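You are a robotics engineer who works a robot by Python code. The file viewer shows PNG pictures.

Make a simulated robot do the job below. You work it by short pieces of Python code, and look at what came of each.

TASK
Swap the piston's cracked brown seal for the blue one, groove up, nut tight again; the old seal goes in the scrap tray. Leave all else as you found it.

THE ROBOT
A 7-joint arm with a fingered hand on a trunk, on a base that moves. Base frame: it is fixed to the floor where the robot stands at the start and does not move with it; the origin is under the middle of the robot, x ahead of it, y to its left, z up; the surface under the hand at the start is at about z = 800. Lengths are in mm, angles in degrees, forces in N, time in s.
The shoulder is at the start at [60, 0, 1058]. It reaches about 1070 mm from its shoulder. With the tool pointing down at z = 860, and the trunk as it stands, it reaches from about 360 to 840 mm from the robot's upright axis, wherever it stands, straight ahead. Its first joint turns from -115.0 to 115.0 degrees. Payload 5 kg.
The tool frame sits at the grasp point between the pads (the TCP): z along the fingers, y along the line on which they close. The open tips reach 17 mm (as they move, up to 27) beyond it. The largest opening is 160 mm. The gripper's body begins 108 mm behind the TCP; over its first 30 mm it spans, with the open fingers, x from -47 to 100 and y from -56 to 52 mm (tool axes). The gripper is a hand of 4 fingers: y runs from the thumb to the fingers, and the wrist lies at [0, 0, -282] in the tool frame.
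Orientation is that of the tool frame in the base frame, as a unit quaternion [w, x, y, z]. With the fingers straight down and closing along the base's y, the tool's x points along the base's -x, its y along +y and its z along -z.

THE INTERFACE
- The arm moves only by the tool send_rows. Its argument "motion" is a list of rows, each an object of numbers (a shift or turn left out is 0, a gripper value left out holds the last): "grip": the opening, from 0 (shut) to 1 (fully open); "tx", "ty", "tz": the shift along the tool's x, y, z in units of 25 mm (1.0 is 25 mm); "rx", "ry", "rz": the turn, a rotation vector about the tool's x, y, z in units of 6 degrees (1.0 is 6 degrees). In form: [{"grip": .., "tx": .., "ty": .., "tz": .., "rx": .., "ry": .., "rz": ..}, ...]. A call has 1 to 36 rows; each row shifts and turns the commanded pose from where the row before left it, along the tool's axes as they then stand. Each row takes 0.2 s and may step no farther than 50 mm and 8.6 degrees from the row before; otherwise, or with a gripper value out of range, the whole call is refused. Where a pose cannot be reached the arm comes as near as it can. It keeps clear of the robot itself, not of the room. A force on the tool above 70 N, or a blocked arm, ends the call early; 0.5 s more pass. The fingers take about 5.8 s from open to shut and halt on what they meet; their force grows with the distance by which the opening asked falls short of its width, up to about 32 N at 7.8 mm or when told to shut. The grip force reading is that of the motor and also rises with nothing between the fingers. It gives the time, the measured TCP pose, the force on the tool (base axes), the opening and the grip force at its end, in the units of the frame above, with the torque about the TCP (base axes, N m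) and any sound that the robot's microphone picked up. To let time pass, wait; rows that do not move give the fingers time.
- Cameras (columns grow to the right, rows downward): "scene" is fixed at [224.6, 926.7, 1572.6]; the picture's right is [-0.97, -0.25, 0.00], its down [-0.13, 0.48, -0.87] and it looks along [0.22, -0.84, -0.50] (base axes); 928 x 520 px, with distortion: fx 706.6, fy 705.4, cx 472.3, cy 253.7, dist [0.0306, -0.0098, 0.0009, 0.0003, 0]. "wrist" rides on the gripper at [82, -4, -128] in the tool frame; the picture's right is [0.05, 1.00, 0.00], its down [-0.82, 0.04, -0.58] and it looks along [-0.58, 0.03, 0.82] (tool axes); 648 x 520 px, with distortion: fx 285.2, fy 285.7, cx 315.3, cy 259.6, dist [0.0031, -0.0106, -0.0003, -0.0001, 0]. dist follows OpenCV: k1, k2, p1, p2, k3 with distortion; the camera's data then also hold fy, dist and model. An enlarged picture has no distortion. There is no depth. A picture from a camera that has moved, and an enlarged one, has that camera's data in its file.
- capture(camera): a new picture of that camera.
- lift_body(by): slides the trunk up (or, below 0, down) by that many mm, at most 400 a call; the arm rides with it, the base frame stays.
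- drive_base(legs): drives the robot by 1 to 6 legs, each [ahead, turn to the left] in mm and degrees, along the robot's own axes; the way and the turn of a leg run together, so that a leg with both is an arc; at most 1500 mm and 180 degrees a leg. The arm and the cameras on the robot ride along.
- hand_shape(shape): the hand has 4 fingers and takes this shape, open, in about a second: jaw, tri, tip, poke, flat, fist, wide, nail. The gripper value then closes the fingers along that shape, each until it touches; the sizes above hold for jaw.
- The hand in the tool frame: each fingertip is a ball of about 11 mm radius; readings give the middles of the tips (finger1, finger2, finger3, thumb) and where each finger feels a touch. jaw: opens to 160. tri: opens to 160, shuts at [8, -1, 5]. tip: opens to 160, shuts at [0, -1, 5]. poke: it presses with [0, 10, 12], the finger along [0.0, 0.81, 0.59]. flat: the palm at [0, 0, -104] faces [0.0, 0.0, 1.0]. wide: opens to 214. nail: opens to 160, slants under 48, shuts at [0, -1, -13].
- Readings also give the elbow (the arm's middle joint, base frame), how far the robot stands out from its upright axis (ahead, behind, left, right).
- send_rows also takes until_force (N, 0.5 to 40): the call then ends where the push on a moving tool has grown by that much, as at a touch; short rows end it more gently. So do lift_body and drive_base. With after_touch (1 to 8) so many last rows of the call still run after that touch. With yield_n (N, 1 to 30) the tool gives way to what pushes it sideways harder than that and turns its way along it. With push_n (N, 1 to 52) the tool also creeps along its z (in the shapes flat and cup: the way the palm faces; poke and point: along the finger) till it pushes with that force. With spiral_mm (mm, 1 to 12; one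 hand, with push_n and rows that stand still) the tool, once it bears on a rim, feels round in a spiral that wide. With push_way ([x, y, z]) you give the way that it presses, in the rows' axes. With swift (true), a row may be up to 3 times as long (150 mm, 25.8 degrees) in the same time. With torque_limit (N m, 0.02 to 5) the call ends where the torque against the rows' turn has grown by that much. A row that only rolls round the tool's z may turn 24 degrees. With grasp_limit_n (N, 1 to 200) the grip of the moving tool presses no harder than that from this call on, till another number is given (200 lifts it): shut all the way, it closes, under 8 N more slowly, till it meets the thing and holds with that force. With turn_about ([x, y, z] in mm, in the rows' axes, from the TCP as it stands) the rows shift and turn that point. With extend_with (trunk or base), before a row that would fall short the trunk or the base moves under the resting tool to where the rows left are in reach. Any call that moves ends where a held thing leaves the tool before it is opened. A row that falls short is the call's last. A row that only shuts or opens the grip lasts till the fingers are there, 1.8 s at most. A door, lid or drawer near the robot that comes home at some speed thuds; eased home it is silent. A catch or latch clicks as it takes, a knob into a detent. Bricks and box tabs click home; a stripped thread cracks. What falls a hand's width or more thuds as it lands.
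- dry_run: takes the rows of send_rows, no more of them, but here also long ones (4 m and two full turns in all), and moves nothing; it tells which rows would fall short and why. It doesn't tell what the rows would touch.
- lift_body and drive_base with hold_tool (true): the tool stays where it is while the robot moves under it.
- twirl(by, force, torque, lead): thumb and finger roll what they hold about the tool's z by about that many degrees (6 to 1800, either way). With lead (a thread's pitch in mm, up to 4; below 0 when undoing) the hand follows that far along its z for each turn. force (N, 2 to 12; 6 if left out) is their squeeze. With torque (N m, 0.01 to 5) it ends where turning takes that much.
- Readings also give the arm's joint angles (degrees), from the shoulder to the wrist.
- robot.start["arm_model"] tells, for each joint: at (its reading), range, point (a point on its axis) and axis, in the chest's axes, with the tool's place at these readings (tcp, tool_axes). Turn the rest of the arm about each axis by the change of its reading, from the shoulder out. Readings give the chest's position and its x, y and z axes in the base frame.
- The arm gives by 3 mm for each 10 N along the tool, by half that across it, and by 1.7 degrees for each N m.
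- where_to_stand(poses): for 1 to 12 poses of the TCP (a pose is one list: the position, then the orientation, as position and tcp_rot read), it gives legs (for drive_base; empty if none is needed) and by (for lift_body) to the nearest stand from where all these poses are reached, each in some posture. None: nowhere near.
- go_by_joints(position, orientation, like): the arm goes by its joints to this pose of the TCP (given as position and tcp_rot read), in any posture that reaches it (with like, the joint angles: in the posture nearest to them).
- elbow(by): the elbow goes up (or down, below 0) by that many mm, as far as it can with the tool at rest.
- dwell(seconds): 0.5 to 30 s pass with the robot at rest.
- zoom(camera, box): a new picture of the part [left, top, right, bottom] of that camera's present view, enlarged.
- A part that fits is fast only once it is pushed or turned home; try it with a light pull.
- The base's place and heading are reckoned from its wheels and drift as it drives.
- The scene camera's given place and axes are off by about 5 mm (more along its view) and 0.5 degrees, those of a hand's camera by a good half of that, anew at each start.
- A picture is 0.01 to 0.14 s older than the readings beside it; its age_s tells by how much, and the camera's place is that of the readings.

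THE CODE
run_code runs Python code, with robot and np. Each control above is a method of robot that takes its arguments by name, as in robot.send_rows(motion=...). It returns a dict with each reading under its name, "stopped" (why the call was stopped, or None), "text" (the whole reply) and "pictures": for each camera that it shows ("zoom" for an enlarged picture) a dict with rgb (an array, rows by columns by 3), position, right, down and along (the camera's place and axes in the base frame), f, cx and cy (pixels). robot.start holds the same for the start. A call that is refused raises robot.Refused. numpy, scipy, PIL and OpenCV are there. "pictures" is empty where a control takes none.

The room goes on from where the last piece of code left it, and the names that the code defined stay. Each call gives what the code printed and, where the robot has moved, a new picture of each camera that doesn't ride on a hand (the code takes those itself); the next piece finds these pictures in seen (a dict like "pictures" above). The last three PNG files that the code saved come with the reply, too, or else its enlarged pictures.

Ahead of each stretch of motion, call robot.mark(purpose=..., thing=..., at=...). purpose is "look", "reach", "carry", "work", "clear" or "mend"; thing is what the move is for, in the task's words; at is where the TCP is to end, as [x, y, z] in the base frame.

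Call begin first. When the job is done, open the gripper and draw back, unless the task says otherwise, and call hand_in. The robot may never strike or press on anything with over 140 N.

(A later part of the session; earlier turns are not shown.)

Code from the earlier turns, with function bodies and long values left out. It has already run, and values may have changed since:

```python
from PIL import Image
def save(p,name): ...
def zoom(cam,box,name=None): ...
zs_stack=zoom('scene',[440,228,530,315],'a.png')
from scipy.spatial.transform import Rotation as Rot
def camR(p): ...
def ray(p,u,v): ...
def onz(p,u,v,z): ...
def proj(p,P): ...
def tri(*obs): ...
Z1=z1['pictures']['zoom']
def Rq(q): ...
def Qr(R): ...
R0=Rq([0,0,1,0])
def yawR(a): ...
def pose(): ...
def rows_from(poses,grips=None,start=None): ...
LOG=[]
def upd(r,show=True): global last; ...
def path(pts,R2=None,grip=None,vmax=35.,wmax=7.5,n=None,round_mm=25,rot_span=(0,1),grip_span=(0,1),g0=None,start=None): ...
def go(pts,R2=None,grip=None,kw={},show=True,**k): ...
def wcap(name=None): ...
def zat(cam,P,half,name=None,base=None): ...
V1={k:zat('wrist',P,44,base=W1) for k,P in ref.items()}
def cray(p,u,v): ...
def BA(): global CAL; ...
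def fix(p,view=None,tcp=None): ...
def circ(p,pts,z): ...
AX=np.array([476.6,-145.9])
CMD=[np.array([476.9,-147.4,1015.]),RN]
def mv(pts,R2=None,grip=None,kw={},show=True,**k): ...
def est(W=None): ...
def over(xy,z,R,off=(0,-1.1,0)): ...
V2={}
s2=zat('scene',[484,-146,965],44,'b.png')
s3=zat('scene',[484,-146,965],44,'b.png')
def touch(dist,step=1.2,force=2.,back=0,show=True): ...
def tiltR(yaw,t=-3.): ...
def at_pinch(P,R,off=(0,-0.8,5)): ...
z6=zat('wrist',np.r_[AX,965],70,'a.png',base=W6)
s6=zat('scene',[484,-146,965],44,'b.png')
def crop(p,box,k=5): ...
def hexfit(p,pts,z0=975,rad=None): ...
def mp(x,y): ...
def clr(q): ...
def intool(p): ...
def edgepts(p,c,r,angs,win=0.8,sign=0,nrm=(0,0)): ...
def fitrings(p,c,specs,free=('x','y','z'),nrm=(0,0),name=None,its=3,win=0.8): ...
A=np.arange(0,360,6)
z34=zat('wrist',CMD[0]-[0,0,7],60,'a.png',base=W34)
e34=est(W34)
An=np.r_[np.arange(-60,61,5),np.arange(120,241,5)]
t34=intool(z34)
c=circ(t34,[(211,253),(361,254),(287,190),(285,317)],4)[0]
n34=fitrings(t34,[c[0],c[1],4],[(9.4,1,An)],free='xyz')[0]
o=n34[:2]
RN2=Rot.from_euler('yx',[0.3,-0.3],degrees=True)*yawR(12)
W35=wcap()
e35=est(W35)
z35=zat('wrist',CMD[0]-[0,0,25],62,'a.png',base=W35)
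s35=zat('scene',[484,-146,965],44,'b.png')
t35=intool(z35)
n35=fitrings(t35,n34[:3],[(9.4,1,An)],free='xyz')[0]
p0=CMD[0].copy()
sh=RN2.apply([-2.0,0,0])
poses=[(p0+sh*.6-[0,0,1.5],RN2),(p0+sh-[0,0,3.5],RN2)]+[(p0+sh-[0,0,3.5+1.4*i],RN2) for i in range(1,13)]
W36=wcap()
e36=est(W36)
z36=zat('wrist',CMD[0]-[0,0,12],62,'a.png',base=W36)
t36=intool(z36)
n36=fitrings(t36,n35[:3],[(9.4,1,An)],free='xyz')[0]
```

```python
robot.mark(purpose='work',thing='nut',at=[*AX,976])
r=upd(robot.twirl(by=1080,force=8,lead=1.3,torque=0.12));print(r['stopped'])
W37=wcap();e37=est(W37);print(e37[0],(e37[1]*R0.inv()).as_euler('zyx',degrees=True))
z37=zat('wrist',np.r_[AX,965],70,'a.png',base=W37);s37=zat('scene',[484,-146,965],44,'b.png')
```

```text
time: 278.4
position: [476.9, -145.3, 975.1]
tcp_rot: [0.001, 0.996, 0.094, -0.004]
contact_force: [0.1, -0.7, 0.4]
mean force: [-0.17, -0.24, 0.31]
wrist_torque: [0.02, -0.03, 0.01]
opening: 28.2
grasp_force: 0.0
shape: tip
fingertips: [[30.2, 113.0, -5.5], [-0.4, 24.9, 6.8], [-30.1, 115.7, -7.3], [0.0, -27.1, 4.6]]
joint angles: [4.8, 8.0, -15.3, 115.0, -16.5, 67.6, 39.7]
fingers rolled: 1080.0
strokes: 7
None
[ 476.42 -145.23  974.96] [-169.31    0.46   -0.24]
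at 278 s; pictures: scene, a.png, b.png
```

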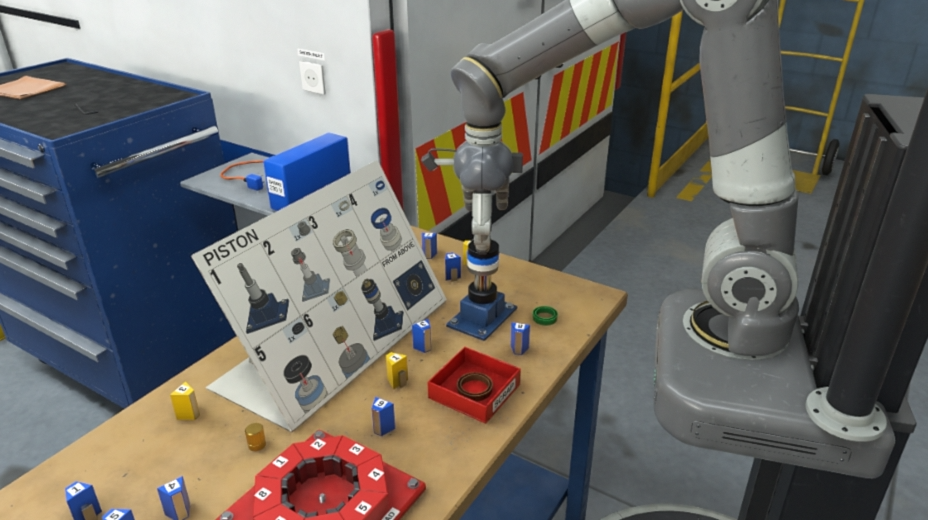

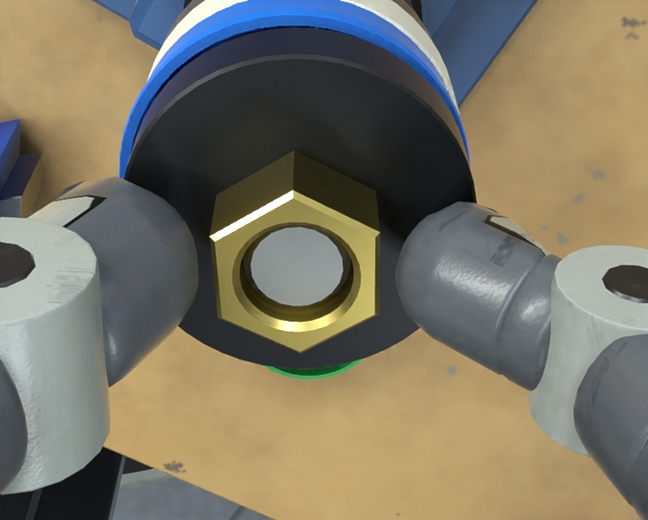

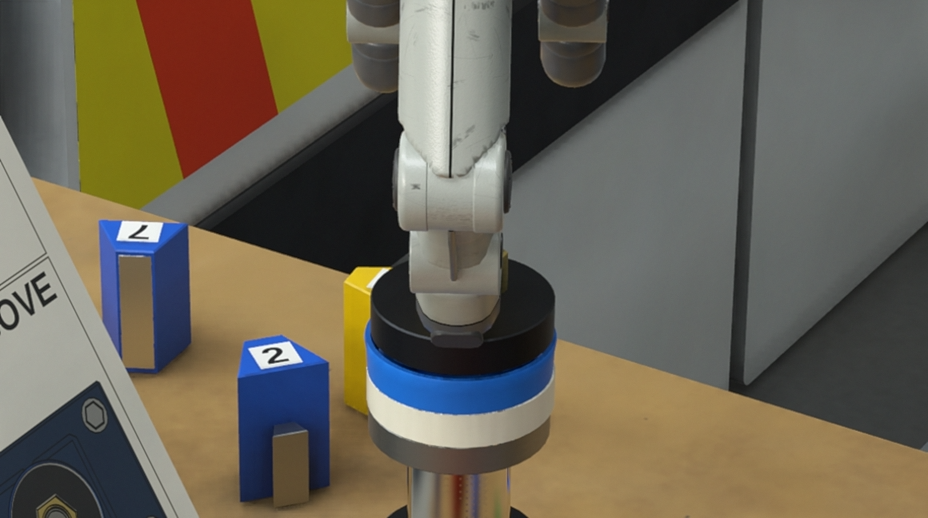

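```python
def nutgap(z,nutpts,rodpts,z0,name=None):
    t=intool(z);c=circ(t,nutpts,z0)[0];n=fitrings(t,[c[0],c[1],z0],[(c[2],0,A)],free='xyr',win=0.4,name=name)[0]
    best=None
    for h in np.arange(0,12,0.1):
        c2=circ(t,rodpts,z0+h)[0]
        if best is None or abs(c2[0]-n[0])<best[0]: best=(abs(c2[0]-n[0]),h,c2)
    return n[[0,1,2,5]],best[1:]
Image.fromarray(np.hstack([crop(V2['nut'],(230,190,390,340),4),crop(z37,(220,190,380,340),4)])).save('a.png')
print(nutgap(V2['nut'],[(247,263),(371,263),(310,205),(308,321)],[(265,263),(353,263),(309,221),(308,304)],9.5))
print(nutgap(z37,[(232,272),(362,272),(297,213),(297,331)],[(251,266),(343,266),(297,226),(297,306)],3))
print(nutgap(z6,[(242,281),(370,281),(306,222),(305,342)],[(258,276),(349,276),(304,236),(303,316)],5))
```

```text
(array([-1.19, -0.75,  9.5 ,  9.47]), (np.float64(1.3), array([-1.22, -0.66,  7.03])))
(array([-0.81, -0.84,  3.  ,  9.44]), (np.float64(3.3000000000000003), array([-0.84, -0.75,  6.91])))
(array([-1.44, -0.52,  5.  ,  9.53]), (np.float64(3.2), array([-1.44, -0.39,  6.95])))
at 278 s; pictures: a.png
```

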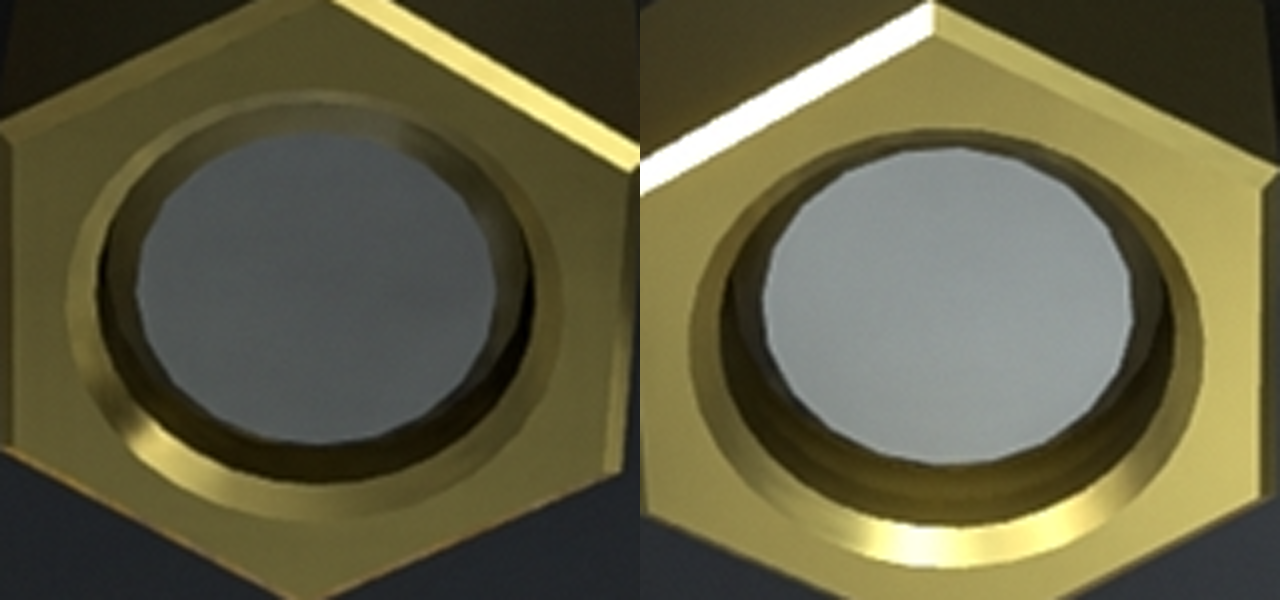

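```python
CMD[0],CMD[1]=e37
Rv=yawR(-169.3)
mv([CMD[0]+Rv.apply([-0.6,-0.8,0])+[0,0,1.3]],Rv,n=1,show=False)
r=upd(robot.send_rows(motion=[dict(grip=0.)],grasp_limit_n=12),False);print(r['opening'],r.get('touch'),r['contact_force'])
def roll(deg,mx=20):
    n=int(np.ceil(abs(deg)/mx))+1;v=np.ones(n);v[0]=v[-1]=.5;v=v/v.sum()*deg
    return [dict(rz=float(a/6)) for a in v]
r=upd(robot.send_rows(motion=roll(120,15),torque_limit=0.15))
if not r['stopped']:
    upd(robot.send_rows(motion=[dict(grip=35/160)]),False)
    r=upd(robot.send_rows(motion=roll(-300,22)))
W38=wcap();e38=est(W38);print(e38[0],(e38[1]*R0.inv()).as_euler('zyx',degrees=True))
z38=zat('wrist',np.r_[AX,965],70,'a.png',base=W38);s38=zat('scene',[484,-146,965],44,'b.png')
```

```text
20.0 [None, [-0.9, 12.0, 5.8], None, [0.5, -11.3, 5.0]] [0.6, -1.8, -0.8]
time: 282.5
position: [477.2, -143.7, 977.2]
tcp_rot: [0.002, -0.579, 0.815, -0.001]
contact_force: [4.0, 0.8, -0.3]
wrist_torque: [-0.03, -0.02, 0.04]
opening: 19.4
grasp_force: 11.5
shape: tip
fingertips: [[29.6, 93.7, 5.2], [0.1, 18.7, 5.9], [-29.8, 105.3, 1.0], [0.0, -22.5, 4.6]]
touch: [-, [-1.3, 11.1, 5.4], -, [0.6, -13.4, 4.4]]
joint angles: [-4.2, 7.7, -25.0, 115.6, -14.3, 67.1, 158.0]
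joints allow a turn about the tool's z of: [10.0, -330.0]
time: 287.4
position: [477.0, -143.3, 977.2]
tcp_rot: [0.003, -0.098, 0.995, 0.0]
contact_force: [0.9, 0.8, -0.3]
wrist_torque: [-0.01, -0.01, 0.0]
opening: 33.6
grasp_force: 0.0
shape: tip
fingertips: [[30.2, 125.0, -15.0], [0.1, 27.9, 7.1], [-30.3, 125.3, -14.2], [0.1, -29.9, 4.6]]
joint angles: [17.3, 7.0, -1.9, 115.6, -18.0, 67.0, -138.9]
joints allow a turn about the tool's z of: [310.0, -30.0]
[ 476.84 -144.2   977.37] [11.17 -0.32 -0.  ]
at 287 s; pictures: scene, a.png, b.png
```

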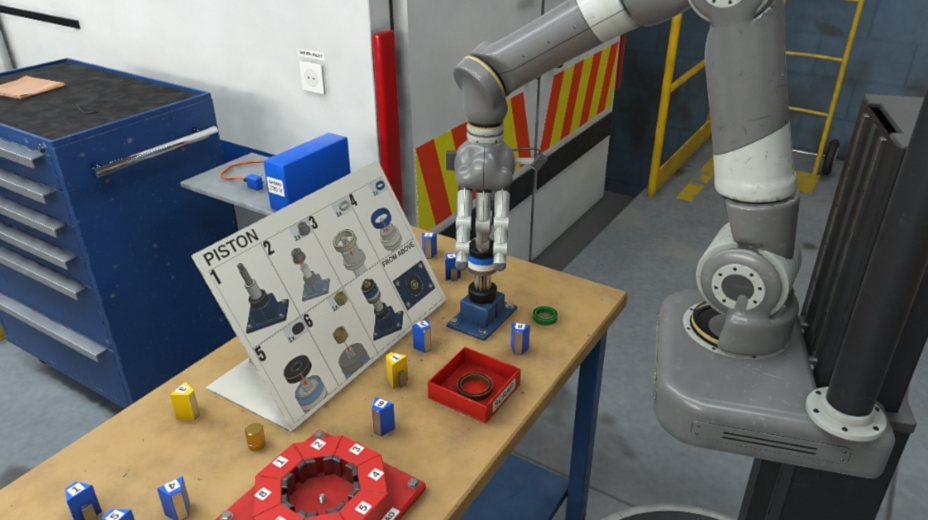

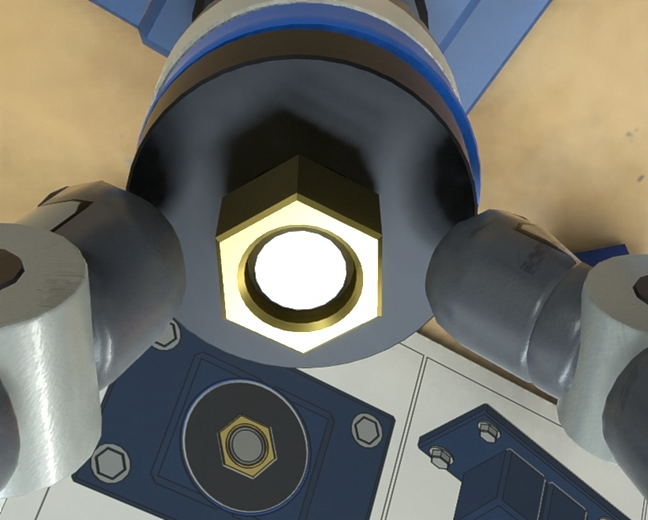

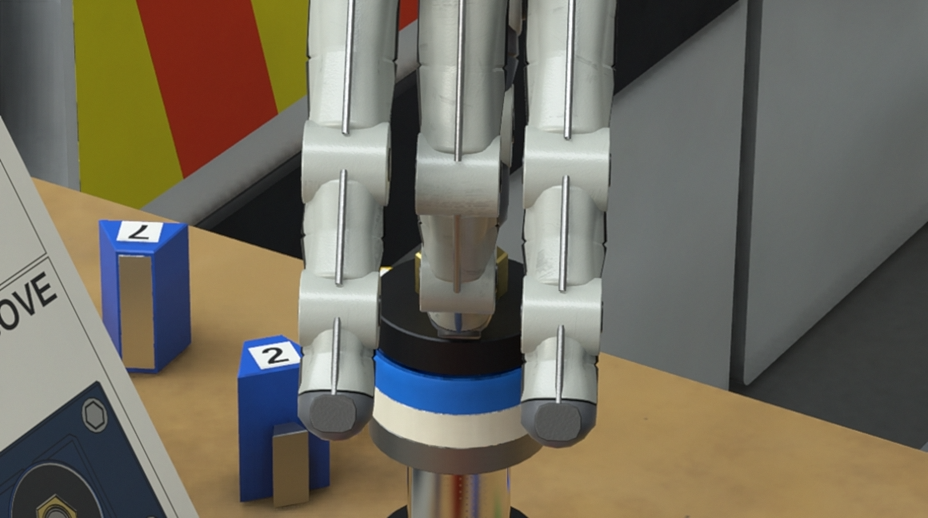

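```python
g=nutgap(z38,[(237,278),(365,278),(301,226),(301,332)],[(255,270),(347,270),(301,230),(301,310)],5);print(g)
CMD[0],CMD[1]=e38
Rv=yawR(11.8)
mv([CMD[0]+Rv.apply([np.clip(g[0][0]+0.5,-1,1),np.clip(g[0][1]+0.4,-1,1),0])-[0,0,1.2]],Rv,grip=28,n=1,show=False)
r=upd(robot.send_rows(motion=[dict(grip=0.)],grasp_limit_n=30),False);print(r['opening'],r.get('touch'),r['contact_force'],r['wrist_torque'],r['grasp_force'])
rows=[dict(rz=1.0)]+[dict(rz=2.0,tz=0.03/25)]*15+[dict(rz=1.5)]+[dict(rz=0.9)]*19
r=upd(robot.send_rows(motion=rows,torque_limit=0.3))
W39=wcap();e39=est(W39);print(e39[0],(e39[1]*R0.inv()).as_euler('zyx',degrees=True))
z39=zat('wrist',np.r_[AX,965],70,'a.png',base=W39);s39=zat('scene',[484,-146,965],44,'b.png')
```

```text
(array([-1.16, -1.66,  5.  ,  9.34]), (np.float64(2.5), array([-1.14, -1.52,  6.95])))
24.8 [None, [0.1, 11.8, 5.1], None, [1.6, -12.2, 4.2]] [-0.8, 0.6, 0.0] [0.03, -0.01, 0.05] 30.1
time: 296.7
position: [477.6, -145.1, 975.0]
tcp_rot: [0.0, -0.603, 0.798, -0.001]
contact_force: [2.7, 0.2, 0.3]
wrist_torque: [-0.02, -0.09, 0.16]
opening: 22.9
grasp_force: 30.4
shape: tip
fingertips: [[30.2, 101.5, 1.6], [0.5, 18.7, 5.4], [-30.5, 96.5, 4.0], [0.6, -21.4, 2.5]]
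touch: [-, [-1.7, 12.7, 4.3], -, [1.5, -11.3, 4.6]]
joint angles: [-4.8, 8.2, -25.7, 115.4, -14.2, 67.2, 154.4]
joints allow a turn about the tool's z of: [20.0, -330.0]
[ 477.27 -145.61  974.57] [74.08  0.01 -0.04]
at 297 s; pictures: scene, a.png, b.png
```

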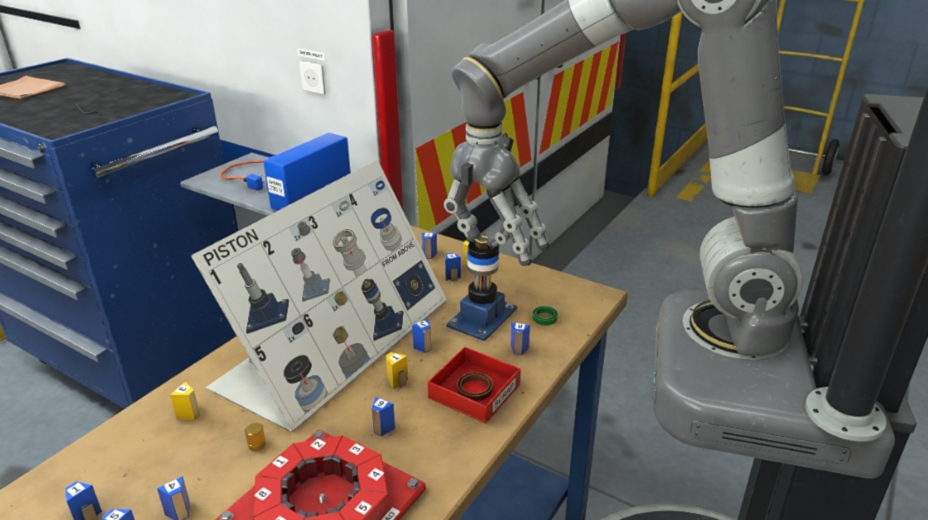

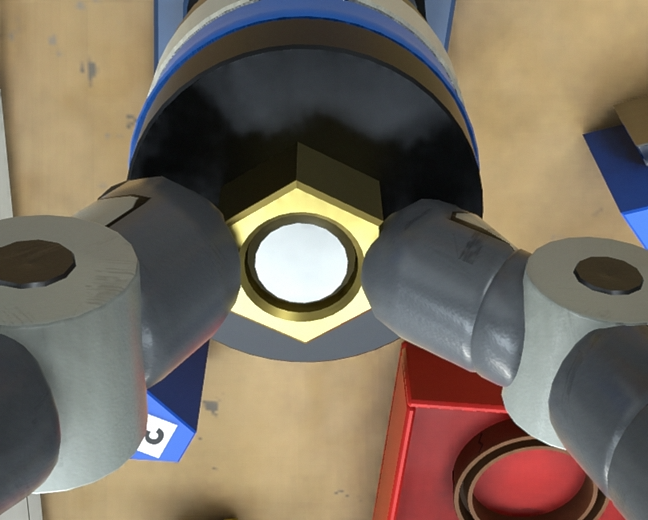

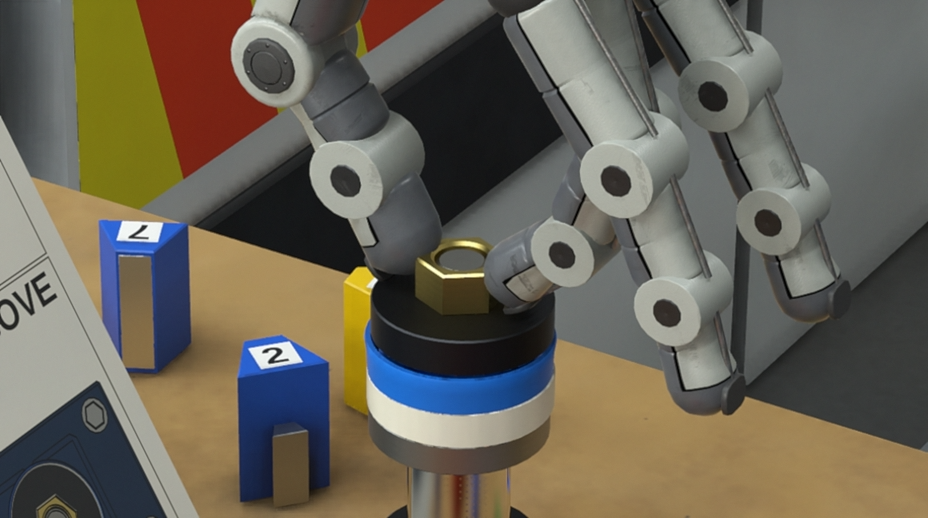

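```python
r=upd(robot.send_rows(motion=[dict(rz=0.35)]*8,torque_limit=0.22))
W40=wcap();e40=est(W40);print(e40[0],(e40[1]*R0.inv()).as_euler('zyx',degrees=True))
z40=zat('wrist',np.r_[AX,965],70,'a.png',base=W40);s40=zat('scene',[484,-146,965],44)
Image.fromarray(np.hstack([crop(s,(405,220,525,330),4) for s in (s3,s39,s40)])).save('b.png')
```

```text
time: 299.1
position: [477.8, -145.0, 975.2]
tcp_rot: [-0.001, -0.485, 0.875, 0.0]
contact_force: [-1.3, -0.4, 0.6]
wrist_torque: [-0.04, -0.05, 0.31]
opening: 22.5
grasp_force: 29.3
shape: tip
fingertips: [[30.2, 101.5, 1.6], [0.5, 18.7, 5.4], [-30.5, 96.5, 4.0], [0.6, -21.4, 2.5]]
touch: [-, [-1.2, 11.6, 4.9], -, [0.4, -12.1, 4.6]]
joint angles: [-6.2, 8.3, -27.2, 115.3, -14.1, 67.3, 170.5]
joints allow a turn about the tool's z of: [0.0, -350.0]
[ 477.53 -145.5   975.  ] [57.89  0.06 -0.04]
at 299 s; pictures: scene, a.png, b.png
```

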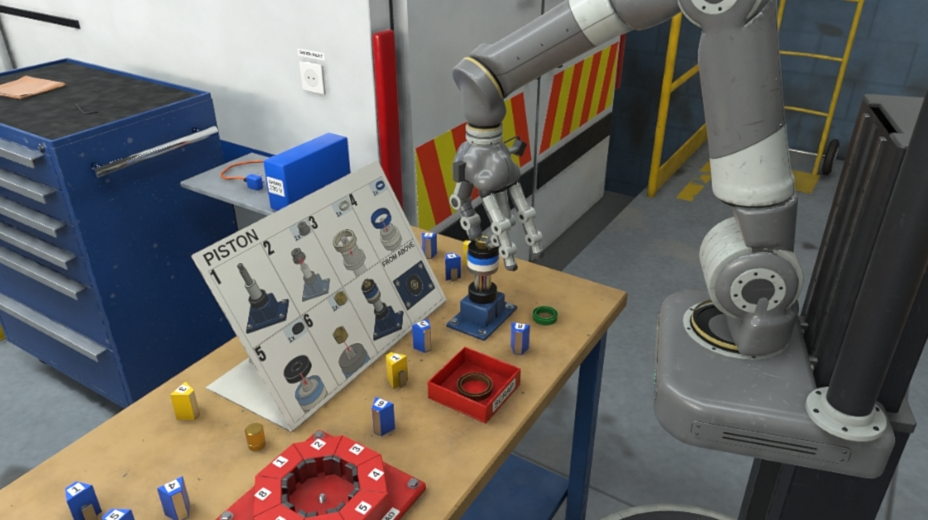

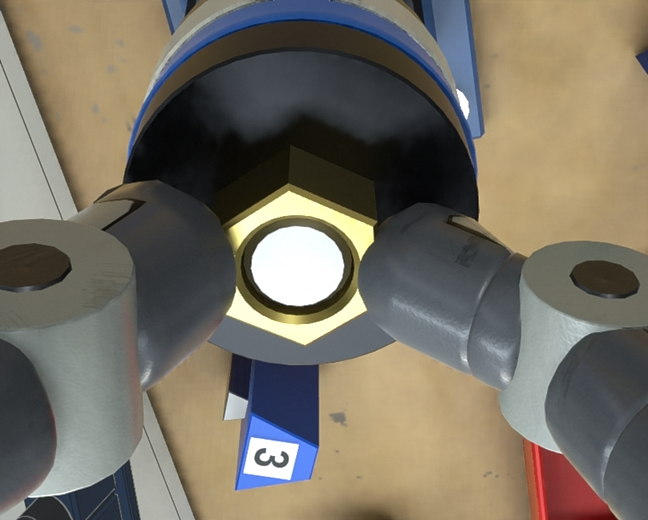

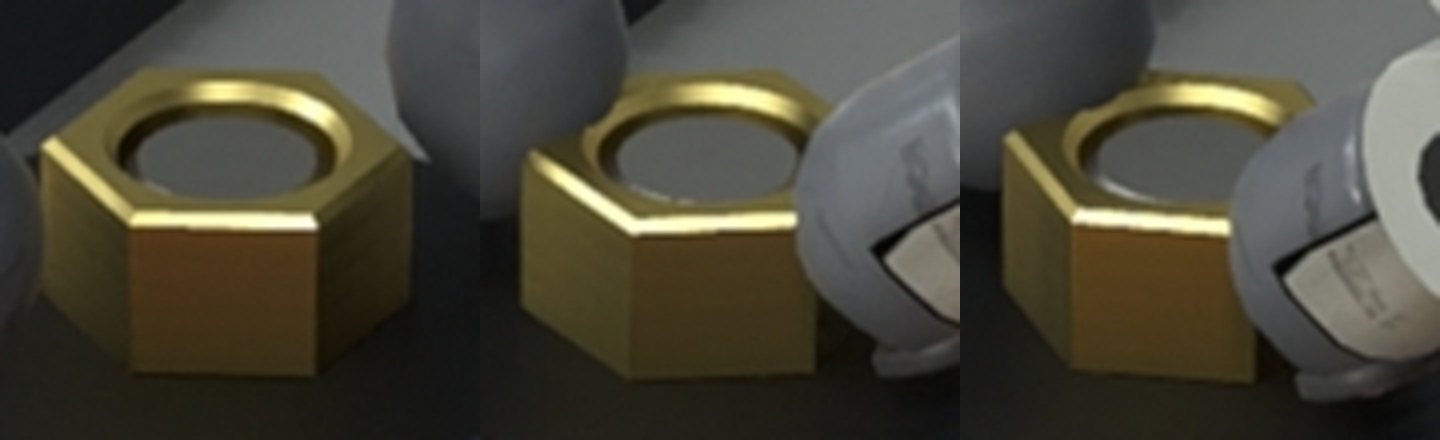

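```python
def gap2(z,nc,rc,z0,name=None):
    t=intool(z);n0=onz(t,*nc,z0);n=fitrings(t,n0,[(9.4,0,An)],free='xyz',win=0.5,name=name)
    r0=onz(t,*rc,n[0][2]+1.2);r=fitrings(t,r0,[(6.9,-1,A)],free='xyr',win=0.5)
    o=t['position'];d=r[0][:3]-o;P=o+d*(n[0][0]-o[0])/d[0]
    return n[0][:3],n[1:],r[0][5],r[1:],round(P[2]-n[0][2],2),round(P[1]-n[0][1],2)
print('orig',gap2(V2['nut'],(309,266),(309,263),9.5,'a.png'))
print('orig1',gap2(V1['nut'],(309,267),(308,264),44))
print('38',gap2(z38,(301,279),(301,270),5))
print('39',gap2(z39,(301,267),(301,263),4))
print('40',gap2(z40,(297,270),(297,266),4,'b.png'))
def prof(s): 
    a=s['rgb'][232:262,455:468].astype(float).sum(2).mean(1);return a
for s in (s2,s3,s6,s39,s40): print(np.round(prof(s)).astype(int))
```

```text
orig (array([-0.61, -0.76,  8.5 ]), (0.004, 36), np.float64(6.812244417900825), (0.025, 60), np.float64(1.59), np.float64(0.01))
orig1 (array([ 1.35,  0.94, 43.63]), (0.02, 40), np.float64(6.789072665106017), (0.025, 60), np.float64(1.6), np.float64(0.04))
38 (array([-1.83, -1.65,  6.09]), (0.022, 50), np.float64(6.844546566125896), (0.024, 60), np.float64(2.61), np.float64(0.01))
39 (array([-0.75, -0.69,  3.99]), (0.012, 50), np.float64(6.872521035829271), (0.024, 60), np.float64(1.34), np.float64(-0.01))
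40 (array([-0.65, -0.68,  4.13]), (0.001, 50), np.float64(6.88172622752443), (0.024, 60), np.float64(1.29), np.float64(-0.0))
[299 303 307 310 307 281 251 247 421 599 597 602 584 357 156 152 173 212 239 243 244 244 245 246 247 243 241 241 240 244]
[299 303 306 309 306 280 248 248 420 596 595 600 581 355 155 153 172 210 239 241 241 243 243 244 244 243 241 241 242 243]
[282 266 246 327 505 567 564 575 432 203 129 145 138 131 128 122 135 187 221 218 219 223 226 230 230 227 225 222 224 228]
[300 304 308 310 310 302 284 260 315 495 589 583 589 494 264 132 166 225 264 265 265 268 268 267 267 266 265 266 266 268]
[301 304 308 313 314 297 254 222 263 443 555 548 556 497 272 124 153 209 242 242 243 244 245 245 245 247 248 249 250 253]
at 299 s; pictures: a.png, b.png
```

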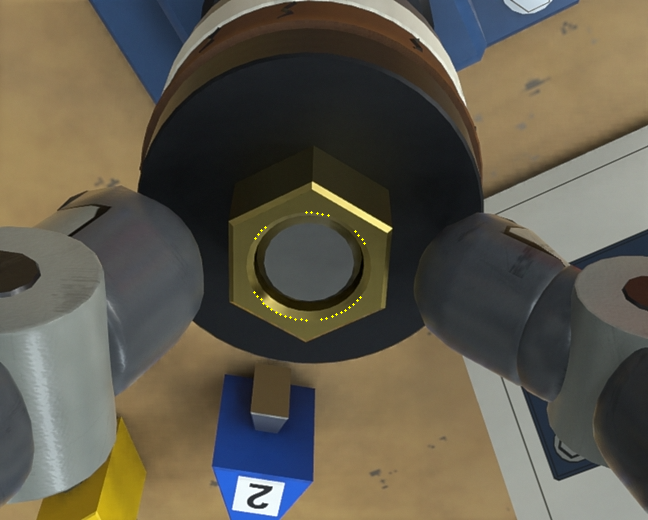

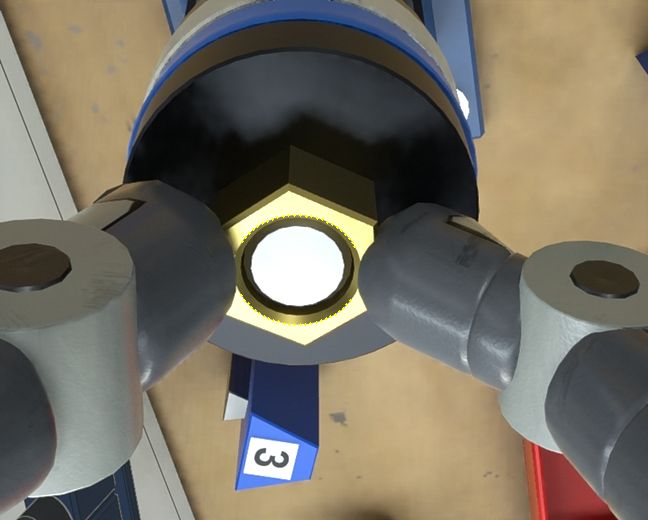

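```python
r=upd(robot.send_rows(motion=[dict(grip=35/160)]),False);print(r['opening'],r.get('touch'),r['contact_force'])
rows=roll(-58,20)
for q in rows: q['tz']=-0.5/25/len(rows)
r=upd(robot.send_rows(motion=rows),False);print(r['position'],r.get('touch'))
r=upd(robot.send_rows(motion=[dict(grip=0.)],grasp_limit_n=200),False);print(r['opening'],r.get('touch'),r['contact_force'],r['wrist_torque'],r['grasp_force'])
W41=wcap();z41=zat('wrist',np.r_[AX,965],70,base=W41);s41=zat('scene',[484,-146,965],44);print((est(W41)[1]*R0.inv()).as_euler('zyx',degrees=True))
r=upd(robot.send_rows(motion=[dict(rz=0.35)]*14,torque_limit=0.45))
W42=wcap();e42=est(W42);print(e42[0],(e42[1]*R0.inv()).as_euler('zyx',degrees=True))
z42=zat('wrist',np.r_[AX,965],70,'a.png',base=W42);s42=zat('scene',[484,-146,965],44)
Image.fromarray(np.hstack([crop(s,(405,220,525,330),4) for s in (s40,s41,s42)])).save('b.png')
```

```text
34.1 None [0.0, 0.2, 0.2]
[476.9, -144.2, 974.9] None
21.1 [None, [-1.7, 12.1, 6.0], None, [1.3, -12.9, 5.1]] [0.6, 0.0, -0.2] [0.0, -0.03, 0.13] 32.1
[115.17   0.01  -0.24]
time: 309.8
position: [478.1, -144.9, 977.4]
tcp_rot: [0.002, 0.727, -0.687, 0.0]
contact_force: [-0.2, 0.0, 0.5]
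wrist_torque: [-0.02, -0.11, 0.49]
opening: 21.1
grasp_force: 32.2
shape: tip
fingertips: [[30.1, 98.9, 3.4], [-0.5, 20.1, 6.3], [-29.1, 102.4, 2.1], [0.4, -21.8, 3.1]]
touch: [-, [-2.0, 13.5, 5.8], -, [1.8, -13.0, 6.2]]
joint angles: [-3.4, 8.2, -24.1, 115.2, -14.8, 67.4, 135.8]
joints allow a turn about the tool's z of: [40.0, -310.0]
stopped in row 12: the torque grew by the amount asked; the commanded pose is now the measured one
[ 477.54 -144.99  976.31] [93.23  0.14 -0.14]
at 310 s; pictures: scene, a.png, b.png
```

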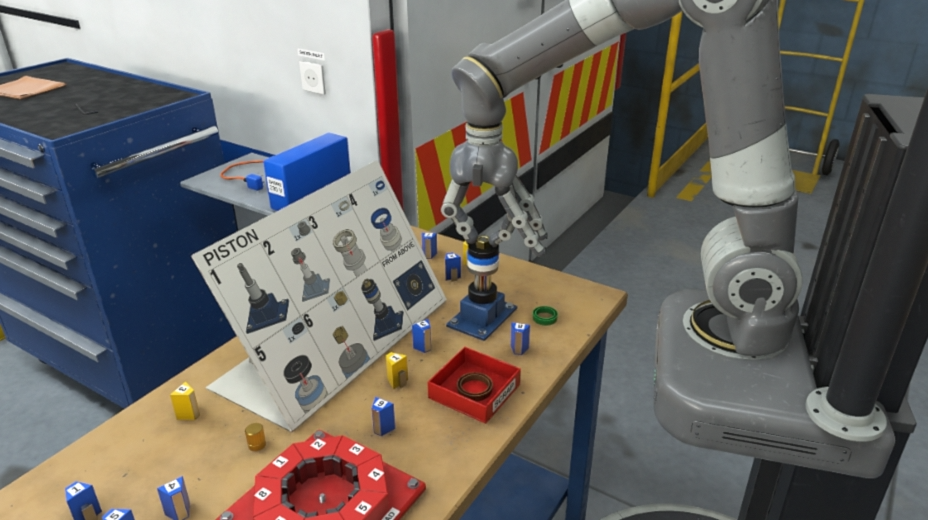

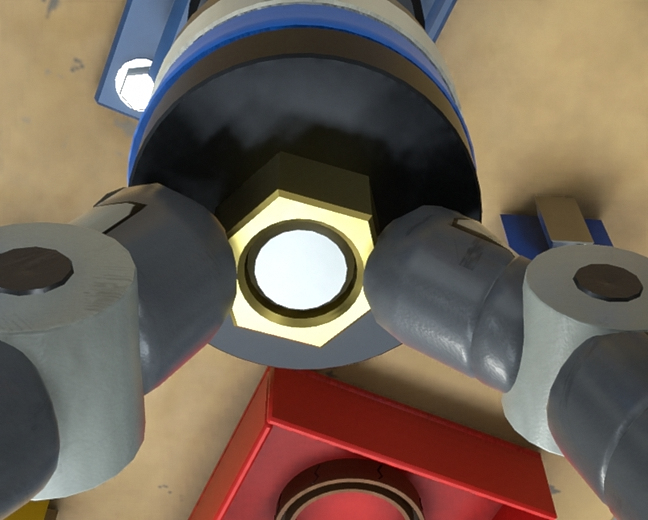

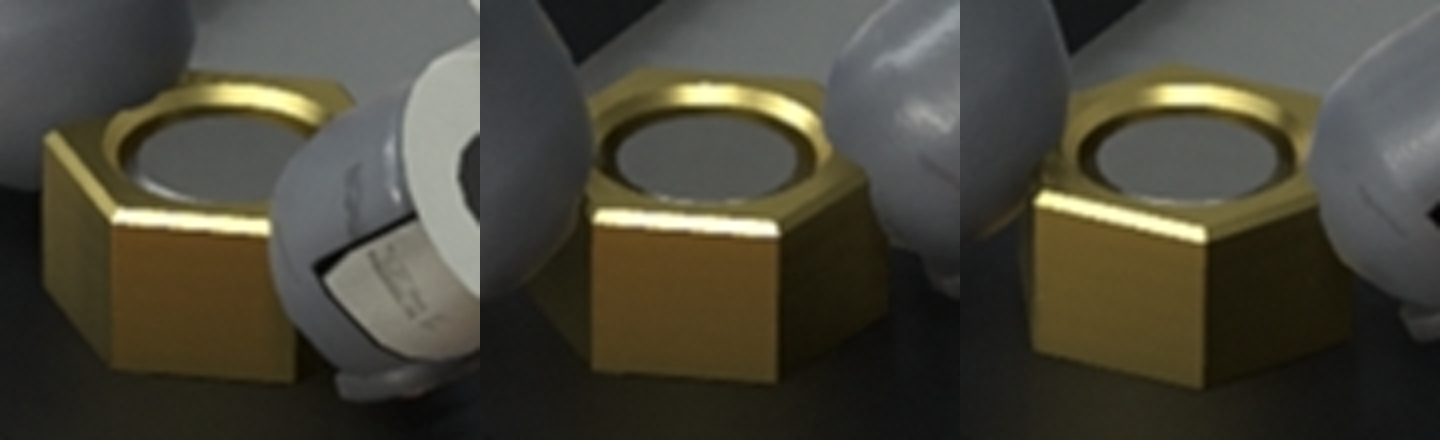

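```python
robot.mark(purpose='clear',thing='nut',at=[465,-150,1110])
r=upd(robot.send_rows(motion=[dict(grip=42/160)]),False);print(r['opening'],r.get('touch'))
assert r['opening']>34
CMD[0],CMD[1]=est()
r=mv([CMD[0]+[0,0,60],[465,-150,1110]],grip=160,n=12)
W43=wcap('c.png');s43=zat('scene',[484,-146,965],44)
Image.fromarray(np.hstack([crop(zs_stack,(345,25,565,300),3),crop(s43,(352,217,572,492),3)])).save('a.png')
zf=zoom('scene',[180,150,460,440]);Image.fromarray(np.vstack([Z1['rgb'],zf['rgb']])).save('b.png')
print([ (l['time'],k,l[k]) for l in LOG for k in l if 'sound' in k or 'heard' in k])
print({k for l in LOG for k in l})
```

```text
42.4 None
time: 313.9
position: [463.6, -150.6, 1109.8]
tcp_rot: [0.003, 0.722, -0.692, 0.0]
contact_force: [-0.6, -0.2, -0.8]
wrist_torque: [0.01, -0.01, -0.01]
opening: 159.3
grasp_force: 0.1
shape: tip
fingertips: [[30.1, 124.6, -15.2], [1.0, 89.7, 6.9], [-29.9, 123.6, -14.0], [-0.3, -92.8, 3.9]]
joint angles: [-3.9, 0.0, -24.1, 103.5, -27.4, 91.4, 130.3]
joints allow a turn about the tool's z of: [40.0, -300.0]
[]
{"joints allow a turn about the tool's z of", 'stopped in row 10', 'stopped in row 12', 'joint angles', 'a touch in row 7; it went on from row 11', 'stopped in row 8', 'robot x, y, heading', 'chest position', 'stopped in row 19', 'text', 'elbow', 'strokes', 'mean force', 'grasp_force', 'trunk travel left (down, up)', 'stands out', 'chest axes', 'time', 'stopped in row 15', 'stopped in row 14', 'stopped in row 6', 'wrist_torque', 'stopped', 'fingertips', 'fingers rolled', 'stopped in row 7', 'position', 'touch', 'tcp_rot', 'contact_force', 'opening', 'shape'}
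at 314 s; pictures: scene, c.png, a.png, b.png
```

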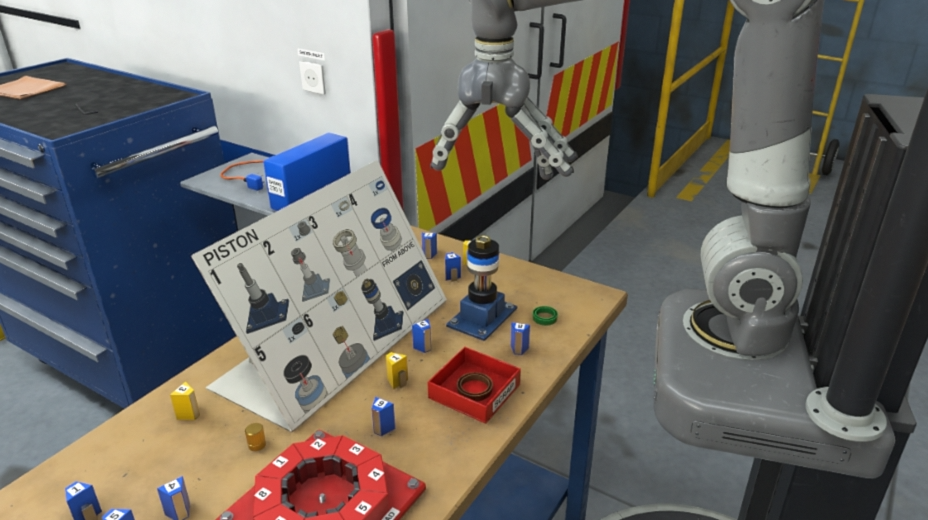

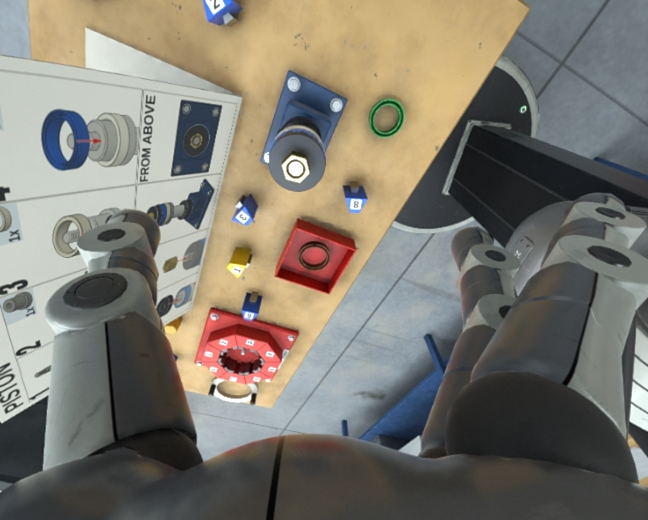

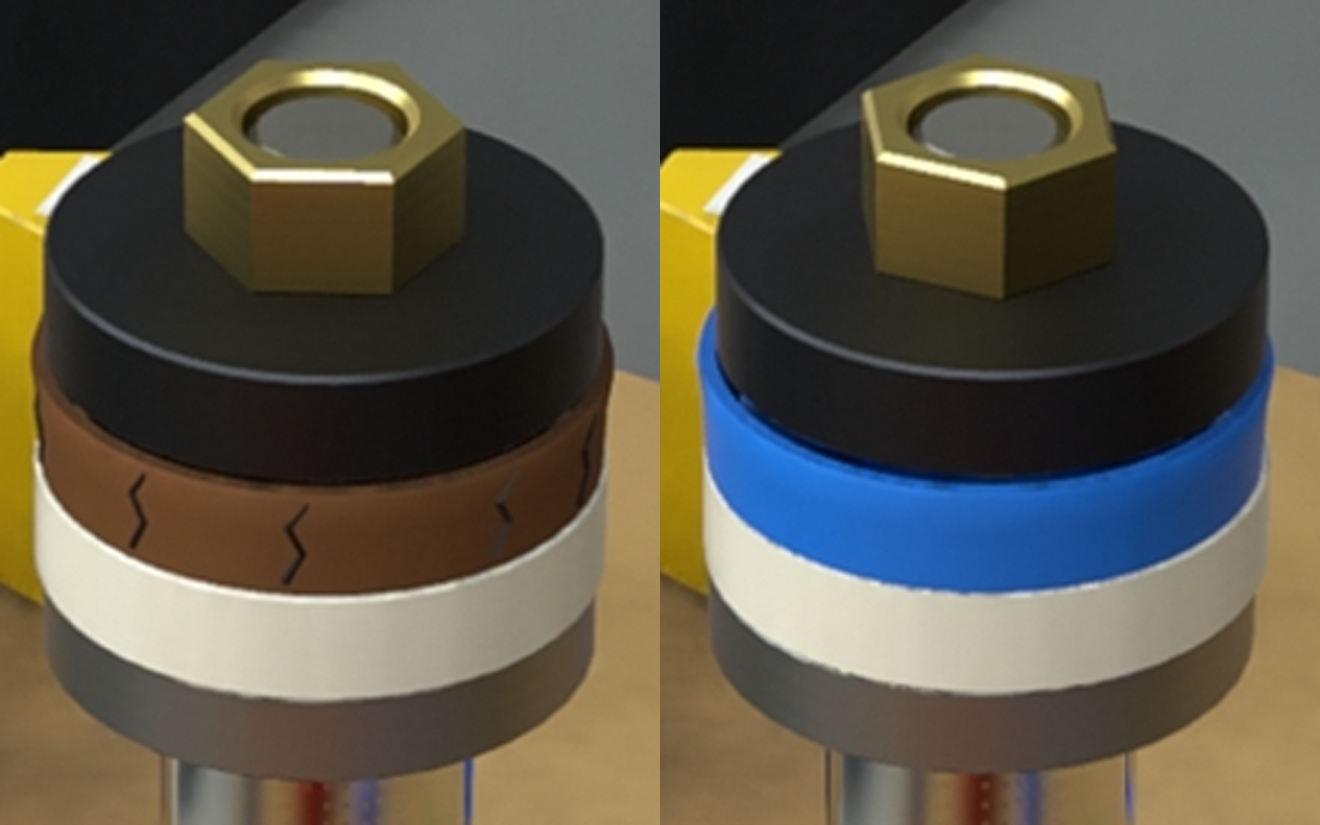

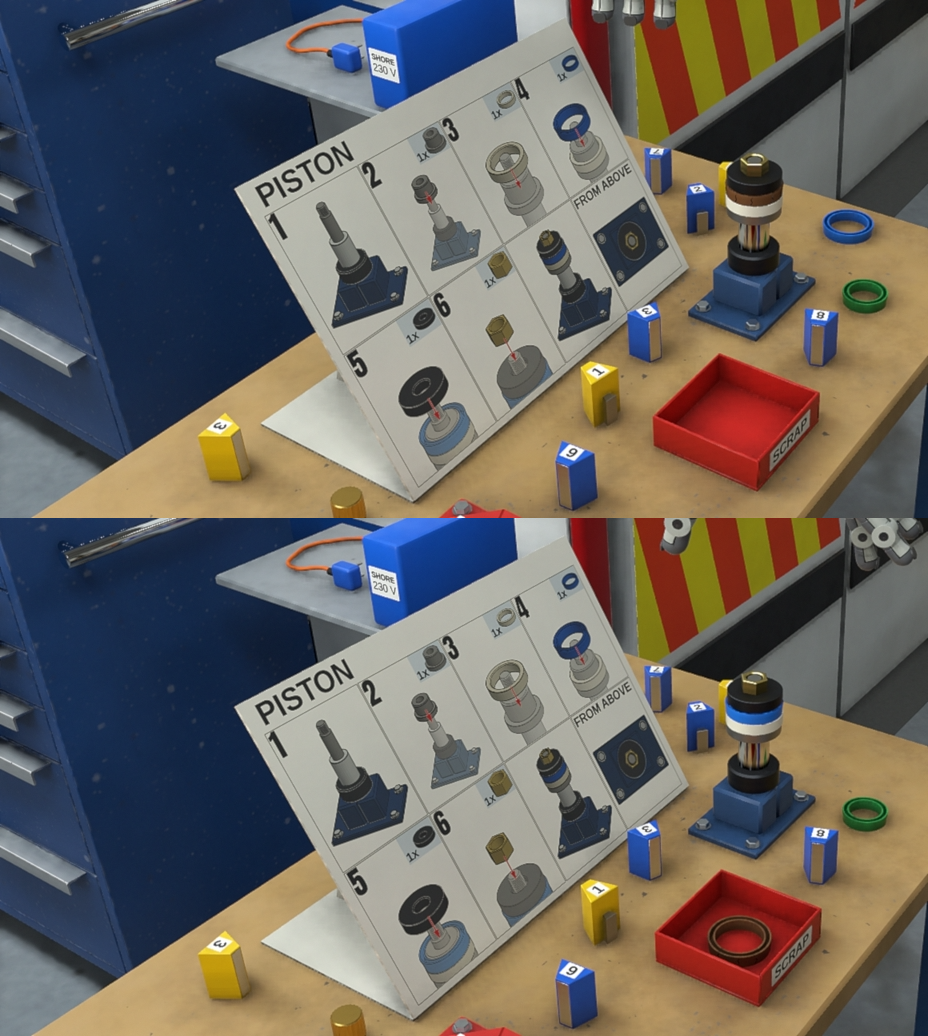

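Request:
hand_in()

```text
Handed in.
```

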